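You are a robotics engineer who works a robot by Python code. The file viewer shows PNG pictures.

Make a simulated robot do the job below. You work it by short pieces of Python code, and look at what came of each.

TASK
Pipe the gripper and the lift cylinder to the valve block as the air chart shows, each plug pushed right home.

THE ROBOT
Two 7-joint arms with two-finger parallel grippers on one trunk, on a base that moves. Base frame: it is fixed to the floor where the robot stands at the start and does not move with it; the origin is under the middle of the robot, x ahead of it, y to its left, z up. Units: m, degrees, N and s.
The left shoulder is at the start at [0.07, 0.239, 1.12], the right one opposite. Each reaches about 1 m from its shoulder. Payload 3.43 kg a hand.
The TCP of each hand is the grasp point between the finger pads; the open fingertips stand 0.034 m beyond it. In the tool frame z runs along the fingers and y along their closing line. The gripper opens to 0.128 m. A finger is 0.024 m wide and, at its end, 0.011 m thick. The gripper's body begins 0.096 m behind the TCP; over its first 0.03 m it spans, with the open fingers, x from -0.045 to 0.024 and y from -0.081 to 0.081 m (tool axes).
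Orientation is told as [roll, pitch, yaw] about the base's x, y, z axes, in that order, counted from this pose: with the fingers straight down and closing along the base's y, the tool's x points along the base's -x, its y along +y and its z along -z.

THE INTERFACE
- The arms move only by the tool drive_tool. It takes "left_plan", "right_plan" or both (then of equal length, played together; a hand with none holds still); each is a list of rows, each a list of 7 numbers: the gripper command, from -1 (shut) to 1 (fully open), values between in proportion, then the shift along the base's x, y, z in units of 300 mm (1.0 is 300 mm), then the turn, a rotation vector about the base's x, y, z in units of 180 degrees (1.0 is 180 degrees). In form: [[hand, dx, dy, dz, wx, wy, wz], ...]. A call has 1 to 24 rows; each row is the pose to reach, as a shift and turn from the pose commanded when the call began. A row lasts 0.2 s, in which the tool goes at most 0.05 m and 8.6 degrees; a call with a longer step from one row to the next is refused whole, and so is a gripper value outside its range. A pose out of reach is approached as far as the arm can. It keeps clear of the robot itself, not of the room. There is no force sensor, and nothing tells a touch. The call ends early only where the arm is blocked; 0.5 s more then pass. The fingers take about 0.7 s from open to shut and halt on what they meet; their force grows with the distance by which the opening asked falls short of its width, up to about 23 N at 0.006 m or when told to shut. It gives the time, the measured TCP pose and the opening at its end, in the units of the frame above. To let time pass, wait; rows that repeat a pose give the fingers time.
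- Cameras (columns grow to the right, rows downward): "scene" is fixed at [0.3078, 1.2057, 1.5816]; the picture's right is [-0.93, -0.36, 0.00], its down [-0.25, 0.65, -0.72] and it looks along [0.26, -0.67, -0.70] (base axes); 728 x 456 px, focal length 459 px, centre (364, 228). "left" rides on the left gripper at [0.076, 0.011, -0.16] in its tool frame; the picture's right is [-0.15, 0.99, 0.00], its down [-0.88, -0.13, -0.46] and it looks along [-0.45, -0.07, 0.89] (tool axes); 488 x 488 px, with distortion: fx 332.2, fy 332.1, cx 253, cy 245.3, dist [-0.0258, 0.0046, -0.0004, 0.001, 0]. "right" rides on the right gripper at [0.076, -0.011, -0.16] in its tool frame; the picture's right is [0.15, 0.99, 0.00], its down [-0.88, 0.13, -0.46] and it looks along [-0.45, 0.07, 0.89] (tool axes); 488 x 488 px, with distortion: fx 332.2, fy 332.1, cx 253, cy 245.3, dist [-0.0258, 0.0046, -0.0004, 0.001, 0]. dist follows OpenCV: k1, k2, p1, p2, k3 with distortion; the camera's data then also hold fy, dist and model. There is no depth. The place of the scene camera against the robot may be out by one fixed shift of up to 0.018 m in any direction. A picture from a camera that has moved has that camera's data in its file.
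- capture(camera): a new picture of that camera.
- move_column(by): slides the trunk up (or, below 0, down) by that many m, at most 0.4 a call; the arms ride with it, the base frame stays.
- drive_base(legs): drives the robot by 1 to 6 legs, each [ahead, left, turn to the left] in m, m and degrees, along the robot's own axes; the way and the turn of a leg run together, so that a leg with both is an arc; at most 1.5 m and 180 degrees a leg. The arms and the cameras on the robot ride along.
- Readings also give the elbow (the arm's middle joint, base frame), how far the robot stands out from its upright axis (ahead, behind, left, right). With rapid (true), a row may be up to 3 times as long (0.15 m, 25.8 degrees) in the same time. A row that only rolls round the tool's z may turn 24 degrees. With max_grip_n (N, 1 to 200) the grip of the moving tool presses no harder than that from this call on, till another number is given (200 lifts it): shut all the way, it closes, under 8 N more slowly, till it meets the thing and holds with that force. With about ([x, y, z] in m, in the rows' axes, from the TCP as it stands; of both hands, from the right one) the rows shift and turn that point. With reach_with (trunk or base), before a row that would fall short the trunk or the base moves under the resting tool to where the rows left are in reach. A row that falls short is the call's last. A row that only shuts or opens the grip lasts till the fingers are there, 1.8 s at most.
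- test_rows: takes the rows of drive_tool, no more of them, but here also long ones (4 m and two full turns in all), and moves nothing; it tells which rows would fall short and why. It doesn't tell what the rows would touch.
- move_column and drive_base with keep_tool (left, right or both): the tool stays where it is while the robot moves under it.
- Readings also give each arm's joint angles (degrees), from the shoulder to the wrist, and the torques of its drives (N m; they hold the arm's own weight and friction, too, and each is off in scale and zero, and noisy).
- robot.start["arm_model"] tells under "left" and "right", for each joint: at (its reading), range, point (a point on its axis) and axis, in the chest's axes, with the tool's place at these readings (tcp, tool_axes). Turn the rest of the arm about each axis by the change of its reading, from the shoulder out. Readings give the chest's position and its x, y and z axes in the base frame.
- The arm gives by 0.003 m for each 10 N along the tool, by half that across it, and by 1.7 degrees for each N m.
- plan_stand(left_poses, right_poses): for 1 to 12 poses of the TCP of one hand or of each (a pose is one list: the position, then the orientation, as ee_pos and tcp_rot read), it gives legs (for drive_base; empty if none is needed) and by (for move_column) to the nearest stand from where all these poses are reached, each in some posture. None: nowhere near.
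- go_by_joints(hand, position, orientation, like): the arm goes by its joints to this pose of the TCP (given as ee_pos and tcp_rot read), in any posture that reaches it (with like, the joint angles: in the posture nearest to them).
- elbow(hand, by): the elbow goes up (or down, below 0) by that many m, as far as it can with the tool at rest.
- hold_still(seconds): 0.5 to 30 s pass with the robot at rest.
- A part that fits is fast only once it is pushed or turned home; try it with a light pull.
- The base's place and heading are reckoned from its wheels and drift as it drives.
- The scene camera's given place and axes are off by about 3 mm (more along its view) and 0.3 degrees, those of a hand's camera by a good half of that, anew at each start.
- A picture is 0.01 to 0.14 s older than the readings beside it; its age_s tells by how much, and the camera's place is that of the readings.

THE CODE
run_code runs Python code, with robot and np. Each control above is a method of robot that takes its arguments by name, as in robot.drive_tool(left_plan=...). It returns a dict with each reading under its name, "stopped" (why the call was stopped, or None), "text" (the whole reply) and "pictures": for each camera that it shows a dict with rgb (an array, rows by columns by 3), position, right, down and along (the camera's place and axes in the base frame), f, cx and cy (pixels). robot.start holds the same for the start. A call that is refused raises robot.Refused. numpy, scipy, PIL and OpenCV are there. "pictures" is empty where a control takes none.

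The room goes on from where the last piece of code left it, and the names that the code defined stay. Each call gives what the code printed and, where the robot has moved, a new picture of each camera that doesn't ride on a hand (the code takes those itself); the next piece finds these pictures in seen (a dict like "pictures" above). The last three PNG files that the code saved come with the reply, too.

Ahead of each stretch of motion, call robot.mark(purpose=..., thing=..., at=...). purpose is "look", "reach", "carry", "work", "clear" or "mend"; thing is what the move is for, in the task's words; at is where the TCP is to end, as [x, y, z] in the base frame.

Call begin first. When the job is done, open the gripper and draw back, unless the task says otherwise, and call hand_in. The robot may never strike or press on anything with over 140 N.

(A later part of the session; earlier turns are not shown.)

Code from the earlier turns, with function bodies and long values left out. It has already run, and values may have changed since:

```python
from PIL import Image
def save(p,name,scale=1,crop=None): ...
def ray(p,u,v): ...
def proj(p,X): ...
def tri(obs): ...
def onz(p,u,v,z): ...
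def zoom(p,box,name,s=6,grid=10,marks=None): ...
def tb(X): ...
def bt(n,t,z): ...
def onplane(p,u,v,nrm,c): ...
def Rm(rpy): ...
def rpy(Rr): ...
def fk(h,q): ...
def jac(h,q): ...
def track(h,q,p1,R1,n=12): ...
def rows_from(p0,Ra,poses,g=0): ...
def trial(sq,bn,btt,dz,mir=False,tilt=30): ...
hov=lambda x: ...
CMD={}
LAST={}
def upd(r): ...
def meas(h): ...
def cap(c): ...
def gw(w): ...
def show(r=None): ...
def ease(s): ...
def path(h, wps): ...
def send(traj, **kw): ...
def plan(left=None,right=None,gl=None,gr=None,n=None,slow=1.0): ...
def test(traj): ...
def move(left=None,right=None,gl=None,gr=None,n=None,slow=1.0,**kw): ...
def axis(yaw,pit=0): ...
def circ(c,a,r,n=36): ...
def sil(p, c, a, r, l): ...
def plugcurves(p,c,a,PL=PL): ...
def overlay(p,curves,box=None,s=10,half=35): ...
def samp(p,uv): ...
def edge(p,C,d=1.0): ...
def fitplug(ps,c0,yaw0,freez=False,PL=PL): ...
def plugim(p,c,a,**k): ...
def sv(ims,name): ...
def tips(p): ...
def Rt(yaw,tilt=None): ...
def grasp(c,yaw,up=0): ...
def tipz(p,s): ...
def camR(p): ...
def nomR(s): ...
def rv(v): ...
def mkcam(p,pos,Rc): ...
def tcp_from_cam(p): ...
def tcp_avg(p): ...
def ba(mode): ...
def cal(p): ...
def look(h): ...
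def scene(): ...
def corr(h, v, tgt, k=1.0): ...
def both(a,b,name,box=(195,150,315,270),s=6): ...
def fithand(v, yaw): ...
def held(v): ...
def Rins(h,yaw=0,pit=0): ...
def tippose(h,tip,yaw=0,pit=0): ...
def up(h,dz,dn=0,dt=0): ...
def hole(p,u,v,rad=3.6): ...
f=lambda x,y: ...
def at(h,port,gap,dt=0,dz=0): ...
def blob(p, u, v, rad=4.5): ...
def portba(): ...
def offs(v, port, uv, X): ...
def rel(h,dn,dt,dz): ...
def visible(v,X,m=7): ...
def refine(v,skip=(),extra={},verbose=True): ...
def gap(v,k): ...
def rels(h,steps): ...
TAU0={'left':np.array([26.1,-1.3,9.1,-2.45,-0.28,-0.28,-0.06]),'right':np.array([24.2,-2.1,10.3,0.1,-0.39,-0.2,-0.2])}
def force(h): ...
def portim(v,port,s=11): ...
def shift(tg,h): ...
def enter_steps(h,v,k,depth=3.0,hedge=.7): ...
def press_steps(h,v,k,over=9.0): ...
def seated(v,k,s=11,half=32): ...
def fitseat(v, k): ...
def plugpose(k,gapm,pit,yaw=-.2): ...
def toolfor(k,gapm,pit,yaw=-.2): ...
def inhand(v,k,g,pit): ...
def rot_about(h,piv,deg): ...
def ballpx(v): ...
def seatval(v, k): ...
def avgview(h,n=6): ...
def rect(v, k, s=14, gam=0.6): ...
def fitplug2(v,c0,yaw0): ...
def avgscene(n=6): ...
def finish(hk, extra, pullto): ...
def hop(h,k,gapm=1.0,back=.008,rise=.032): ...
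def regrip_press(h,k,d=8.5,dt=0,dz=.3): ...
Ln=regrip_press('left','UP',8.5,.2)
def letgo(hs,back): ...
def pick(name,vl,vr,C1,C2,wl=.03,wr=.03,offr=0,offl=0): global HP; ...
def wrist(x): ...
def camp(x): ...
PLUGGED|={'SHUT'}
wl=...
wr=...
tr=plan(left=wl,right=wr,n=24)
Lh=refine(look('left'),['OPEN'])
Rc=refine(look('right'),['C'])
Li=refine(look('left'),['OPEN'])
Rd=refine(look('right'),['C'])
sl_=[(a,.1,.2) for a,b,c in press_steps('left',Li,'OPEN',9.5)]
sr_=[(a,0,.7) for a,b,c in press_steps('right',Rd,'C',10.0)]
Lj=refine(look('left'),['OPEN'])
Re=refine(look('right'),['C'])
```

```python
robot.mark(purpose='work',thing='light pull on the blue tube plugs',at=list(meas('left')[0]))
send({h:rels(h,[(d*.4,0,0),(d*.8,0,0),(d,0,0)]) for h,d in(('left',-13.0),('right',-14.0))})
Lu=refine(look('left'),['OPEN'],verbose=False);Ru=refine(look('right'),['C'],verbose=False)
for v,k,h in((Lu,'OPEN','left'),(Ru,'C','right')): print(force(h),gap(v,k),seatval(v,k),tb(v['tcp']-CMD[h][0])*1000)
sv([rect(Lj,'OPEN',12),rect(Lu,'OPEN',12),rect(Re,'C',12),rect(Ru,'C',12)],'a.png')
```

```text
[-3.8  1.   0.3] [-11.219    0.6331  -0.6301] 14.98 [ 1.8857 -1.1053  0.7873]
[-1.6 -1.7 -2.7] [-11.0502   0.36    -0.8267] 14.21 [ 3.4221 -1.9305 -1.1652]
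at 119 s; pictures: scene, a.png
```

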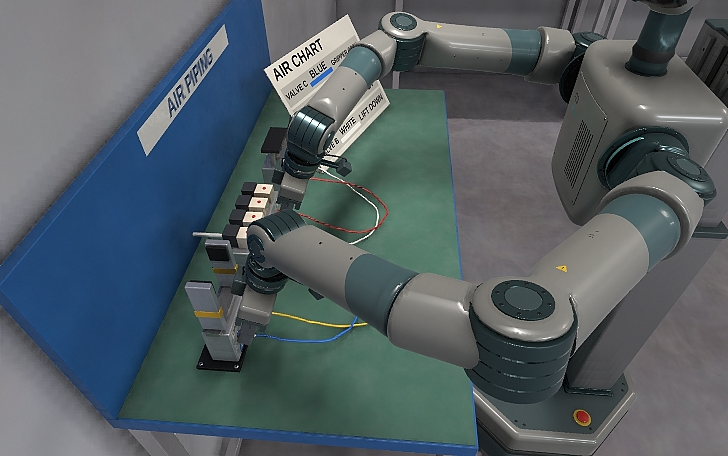

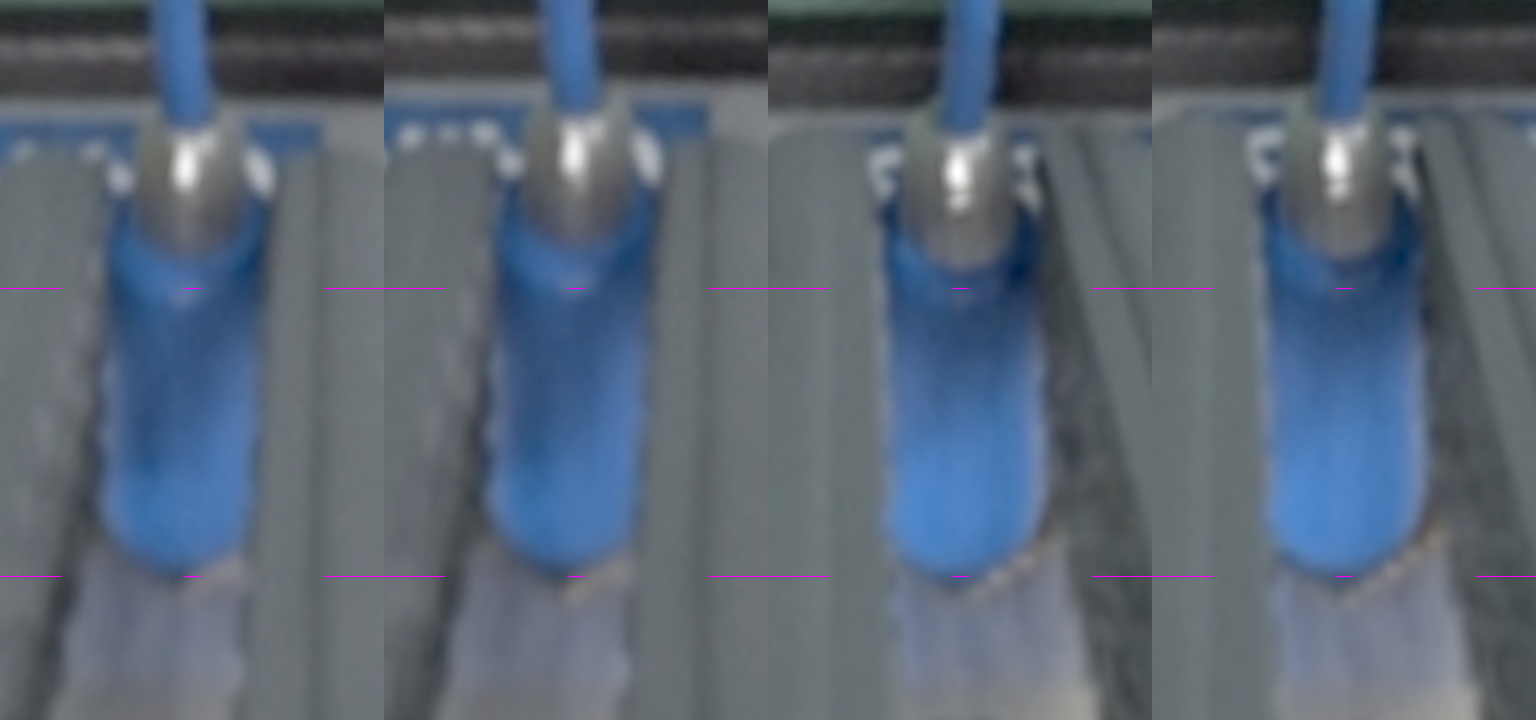

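```python
send({'right':rels('right',[(-1.2,0,.3)])})
Rv=refine(look('right'),['C'],verbose=False);g=gap(Rv,'C');print(force('right'),g,g[0]+g[2],seatval(Rv,'C'))
Lv=refine(look('left'),['OPEN'],verbose=False);g2=gap(Lv,'OPEN');print(force('left'),g2,g2[0]+g2[2])
if g[0]+g[2]<-11.55 and g2[0]+g2[2]<-11.55:
    robot.mark(purpose='clear',thing='blue tube plugs',at=list(up('left',.1,-.12)[0]))
    send({'left':[(gw(.032),*rel('left',1.5,0,0))],'right':[(gw(.032),*rel('right',2,0,0))]})
    Lw=refine(avgview('left'),['OPEN'],verbose=False);Rw=refine(avgview('right'),['C'],verbose=False)
    print(seatval(Lw,'OPEN'),seatval(Rw,'C'))
    sv([rect(Lw,'OPEN',11),rect(Lw,'SHUT',11),rect(Rw,'A',11),rect(Rw,'C',11),rect(Rw,'D',11)],'a.png')
    Image.fromarray(np.hstack([Lw['rgb'],Rw['rgb']])).resize((1464,732),Image.LANCZOS).save('c.png')
```

```text
[-5.7 -1.5 -1.8] [-11.0927   0.2482  -0.6222] -11.714938847785625 14.63
[-6.   1.1  0.6] [-11.276    0.6142  -0.5111] -11.787007629264053
15.24 14.41
at 121 s; pictures: scene, a.png, c.png
```

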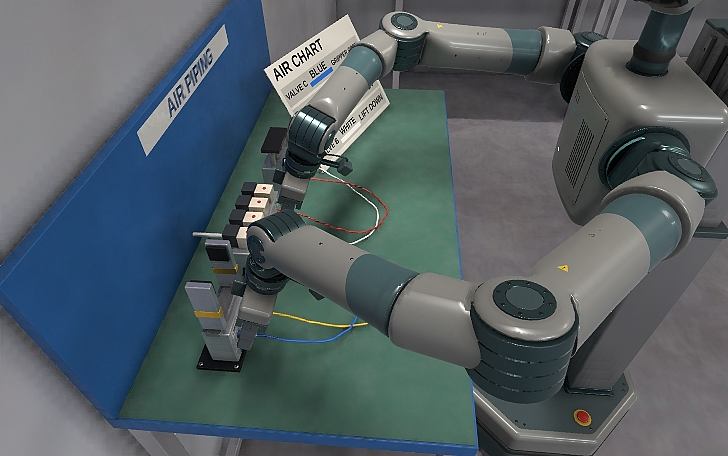

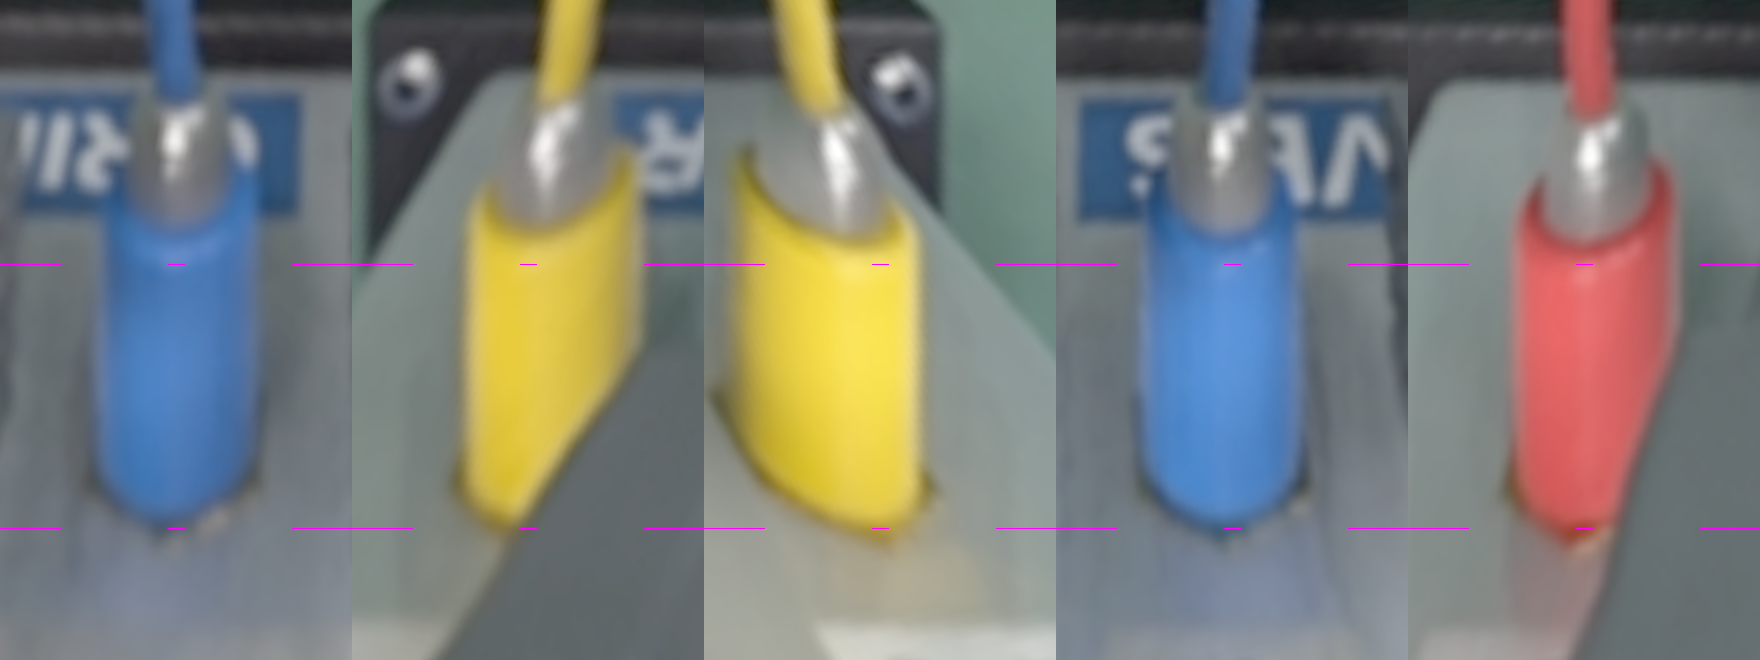

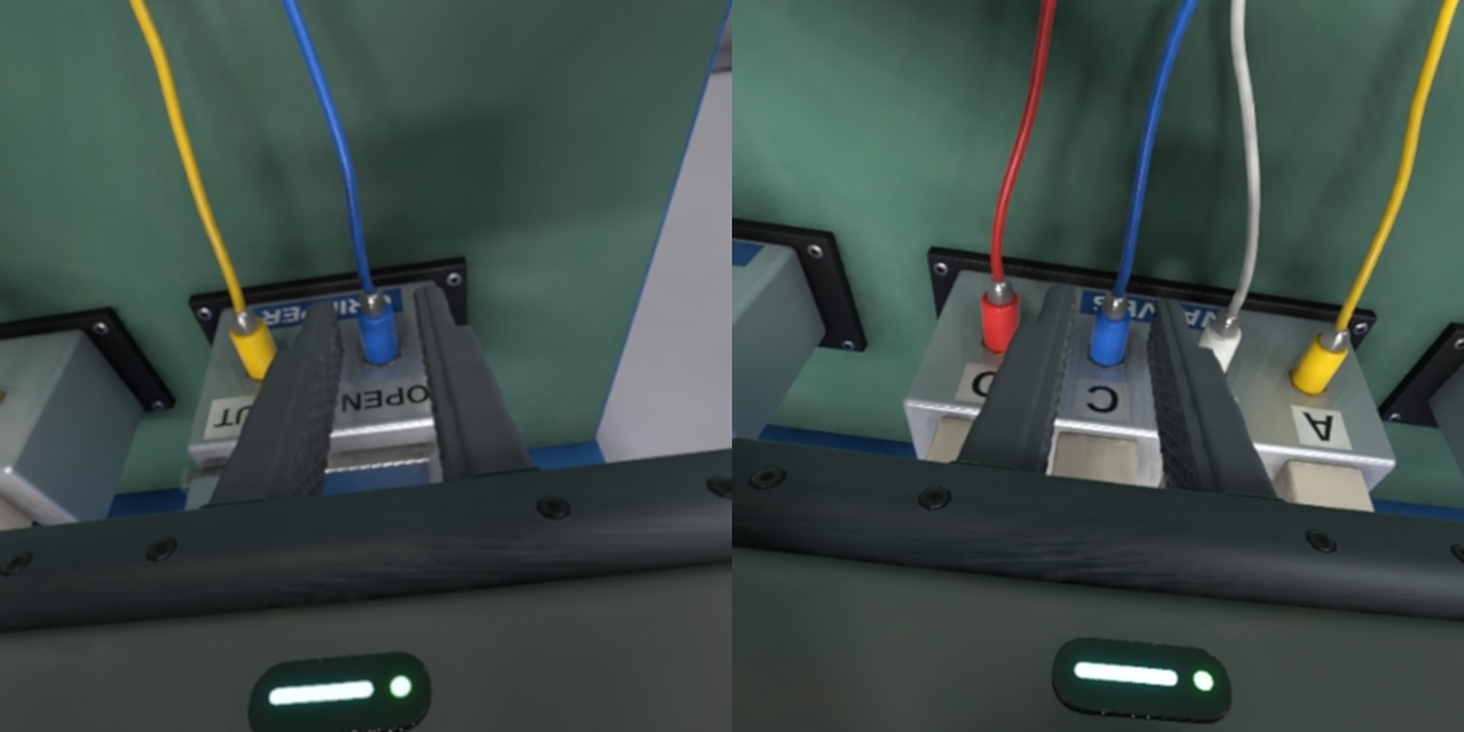

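```python
PLUGGED|={'OPEN','C'}
wl=[up('left',.05,-.022),(bt(.72,.60,1.03),Rt(0))];wr=[up('right',.05,-.022),(bt(.72,.26,1.03),Rt(0))]
tr=plan(left=wl,right=wr,n=8)
for h in tr: tr[h]=[(g if i<3 else 1.,p,Rr) for i,(g,p,Rr) in enumerate(tr[h])]
t_=test(tr);print(t_,[np.round(tb(x[1]),3).tolist() for x in tr['right']])
if 'every row' in t_:
    robot.mark(purpose='clear',thing='blue tube plugs',at=list(wl[-1][0]))
    send(tr);show()
    Lz=refine(avgview('left'));Rz=refine(avgview('right'));sc=avgscene()
    im=np.hstack([Lz['rgb'][110:330][::-1,::-1],Rz['rgb'][110:330][::-1,::-1]]);Image.fromarray(im).resize((1952,440),Image.LANCZOS).save('c.png')
    sv([rect(Lz,k,7) for k in('OPEN','SHUT','A')]+[rect(Rz,k,7) for k in('B','C','D','UP','DOWN')],'a.png')
    zoom(sc,(215,140,405,360),'b.png',5)
```

```text
every row is in reach [[0.871, 0.353, 0.922], [0.86, 0.353, 0.947], [0.837, 0.34, 0.966], [0.809, 0.321, 0.981], [0.78, 0.301, 0.997], [0.754, 0.284, 1.011], [0.733, 0.269, 1.023], [0.72, 0.26, 1.03]]
left tcp(n,t,z) [0.722  0.6022 1.0286] rot [  0.  -20.1  -0.2] w 0.1283 q [120.7, 64.0, -106.6, 119.5, -89.7, 81.6, -124.8] tau [16.72, -8.83, 8.58, -2.25, -0.13, -0.19, -0.06] err [ 2.   2.2 -1.4]
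right tcp(n,t,z) [0.723  0.258  1.0282] rot [ -0.1 -19.8   0.1] w 0.1276 q [113.2, 15.2, -96.8, 108.4, -89.0, 83.3, -87.6] tau [20.27, -0.95, 11.08, -0.11, -0.41, 0.11, -0.3] err [ 3.  -2.  -1.8]
clock 123.3 stopped None
left refine [ 0.63 -0.1   0.83] [ 0.01 -0.06 -0.  ] {'bgL': [0.4, 0.5], 'bgR': [-0.3, 0.1], 'bvL': [-0.0, 0.3]}
right refine [ 0.42 -0.6   0.5 ] [-0.02 -0.05 -0.02] {'bgR': [0.1, 0.0], 'blL': [-0.4, 0.3], 'bvR': [-0.3, 0.2]}
at 123 s; pictures: scene, c.png, a.png, b.png
```

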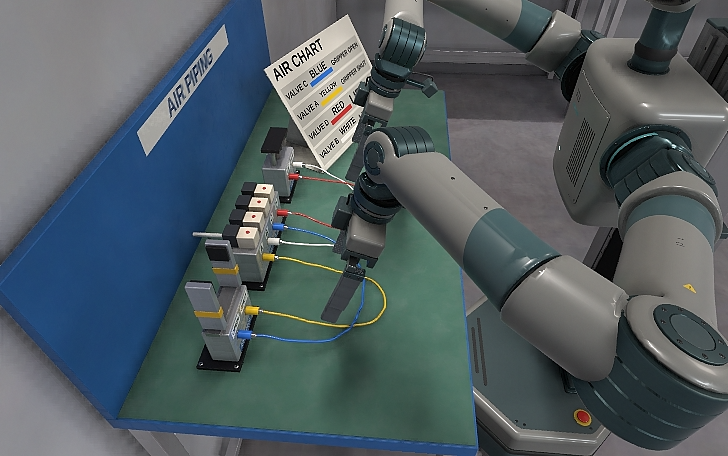

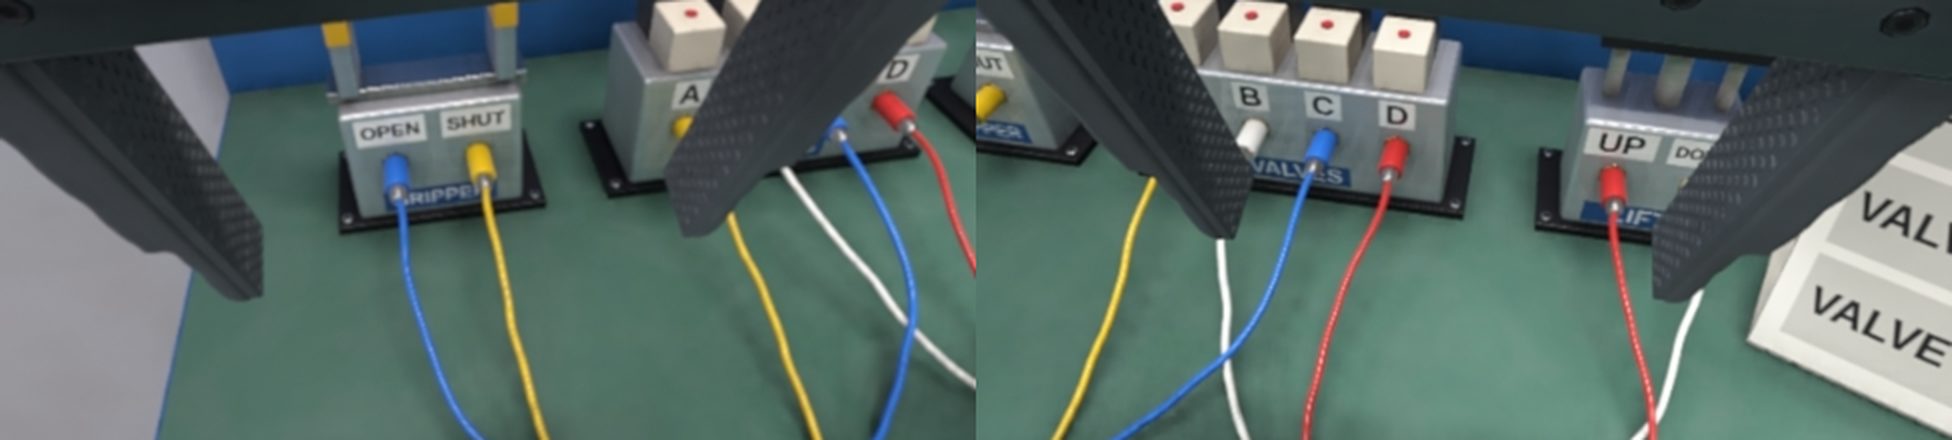

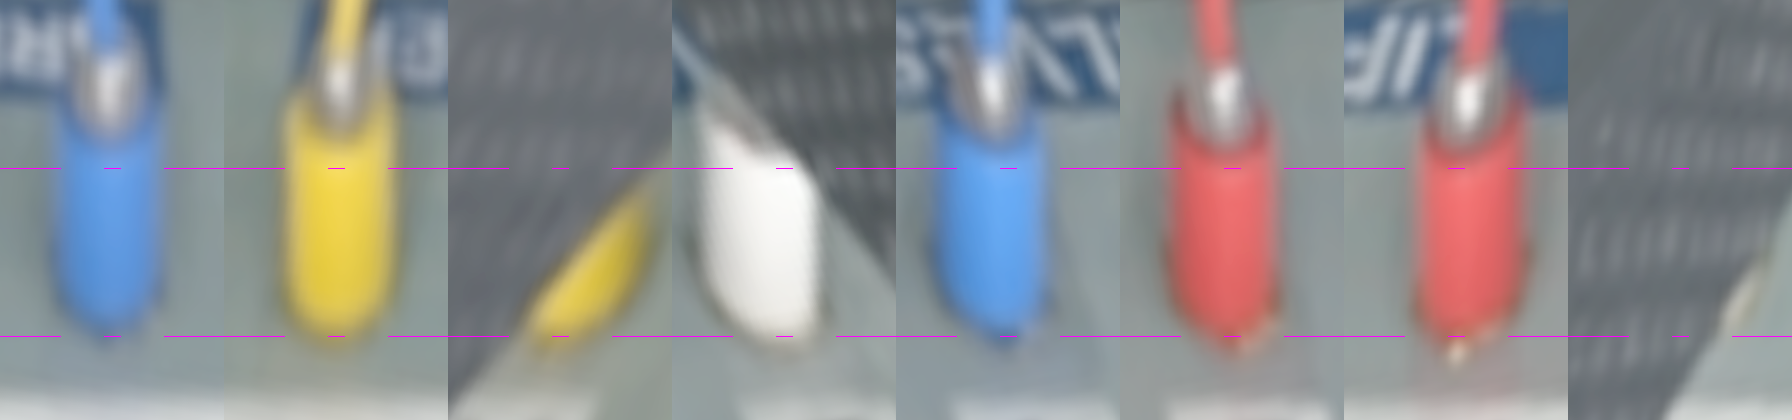

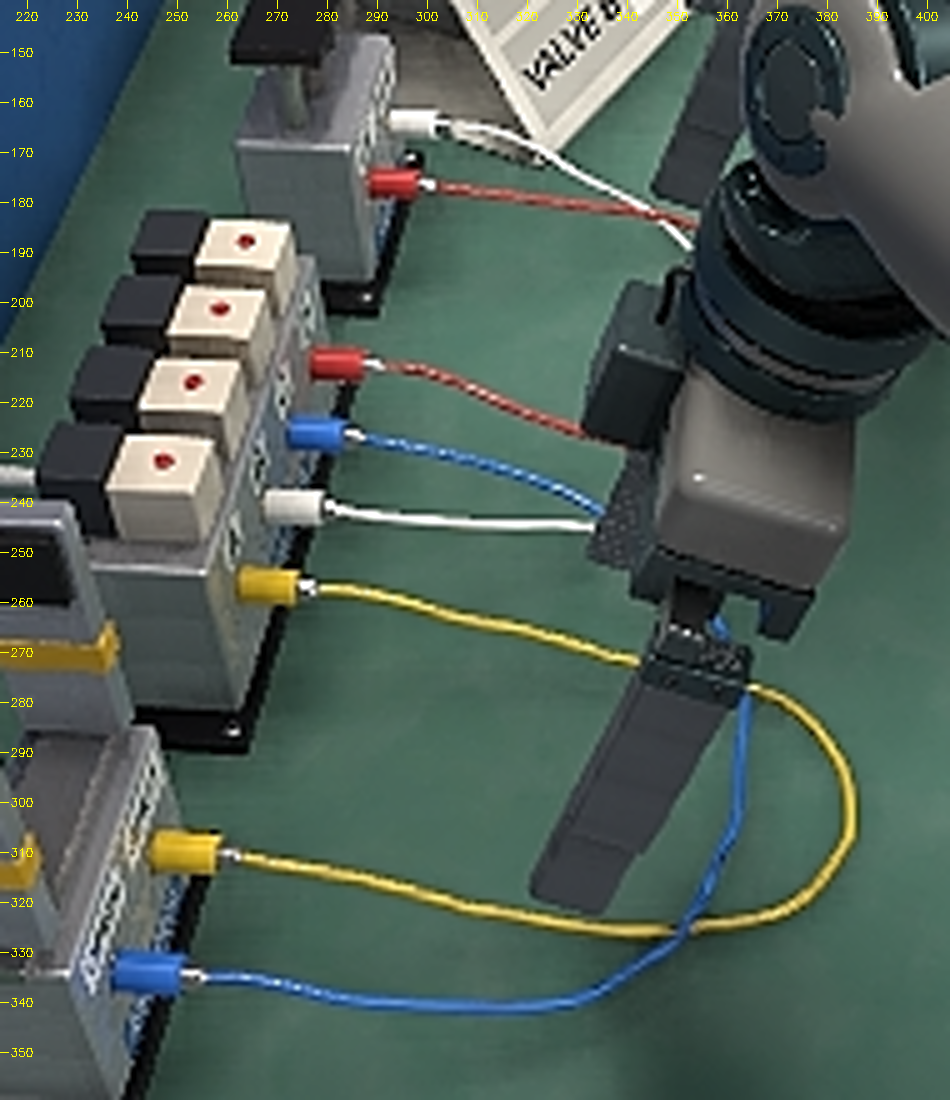

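Request:
hand_in()

```text
Handed in.
```

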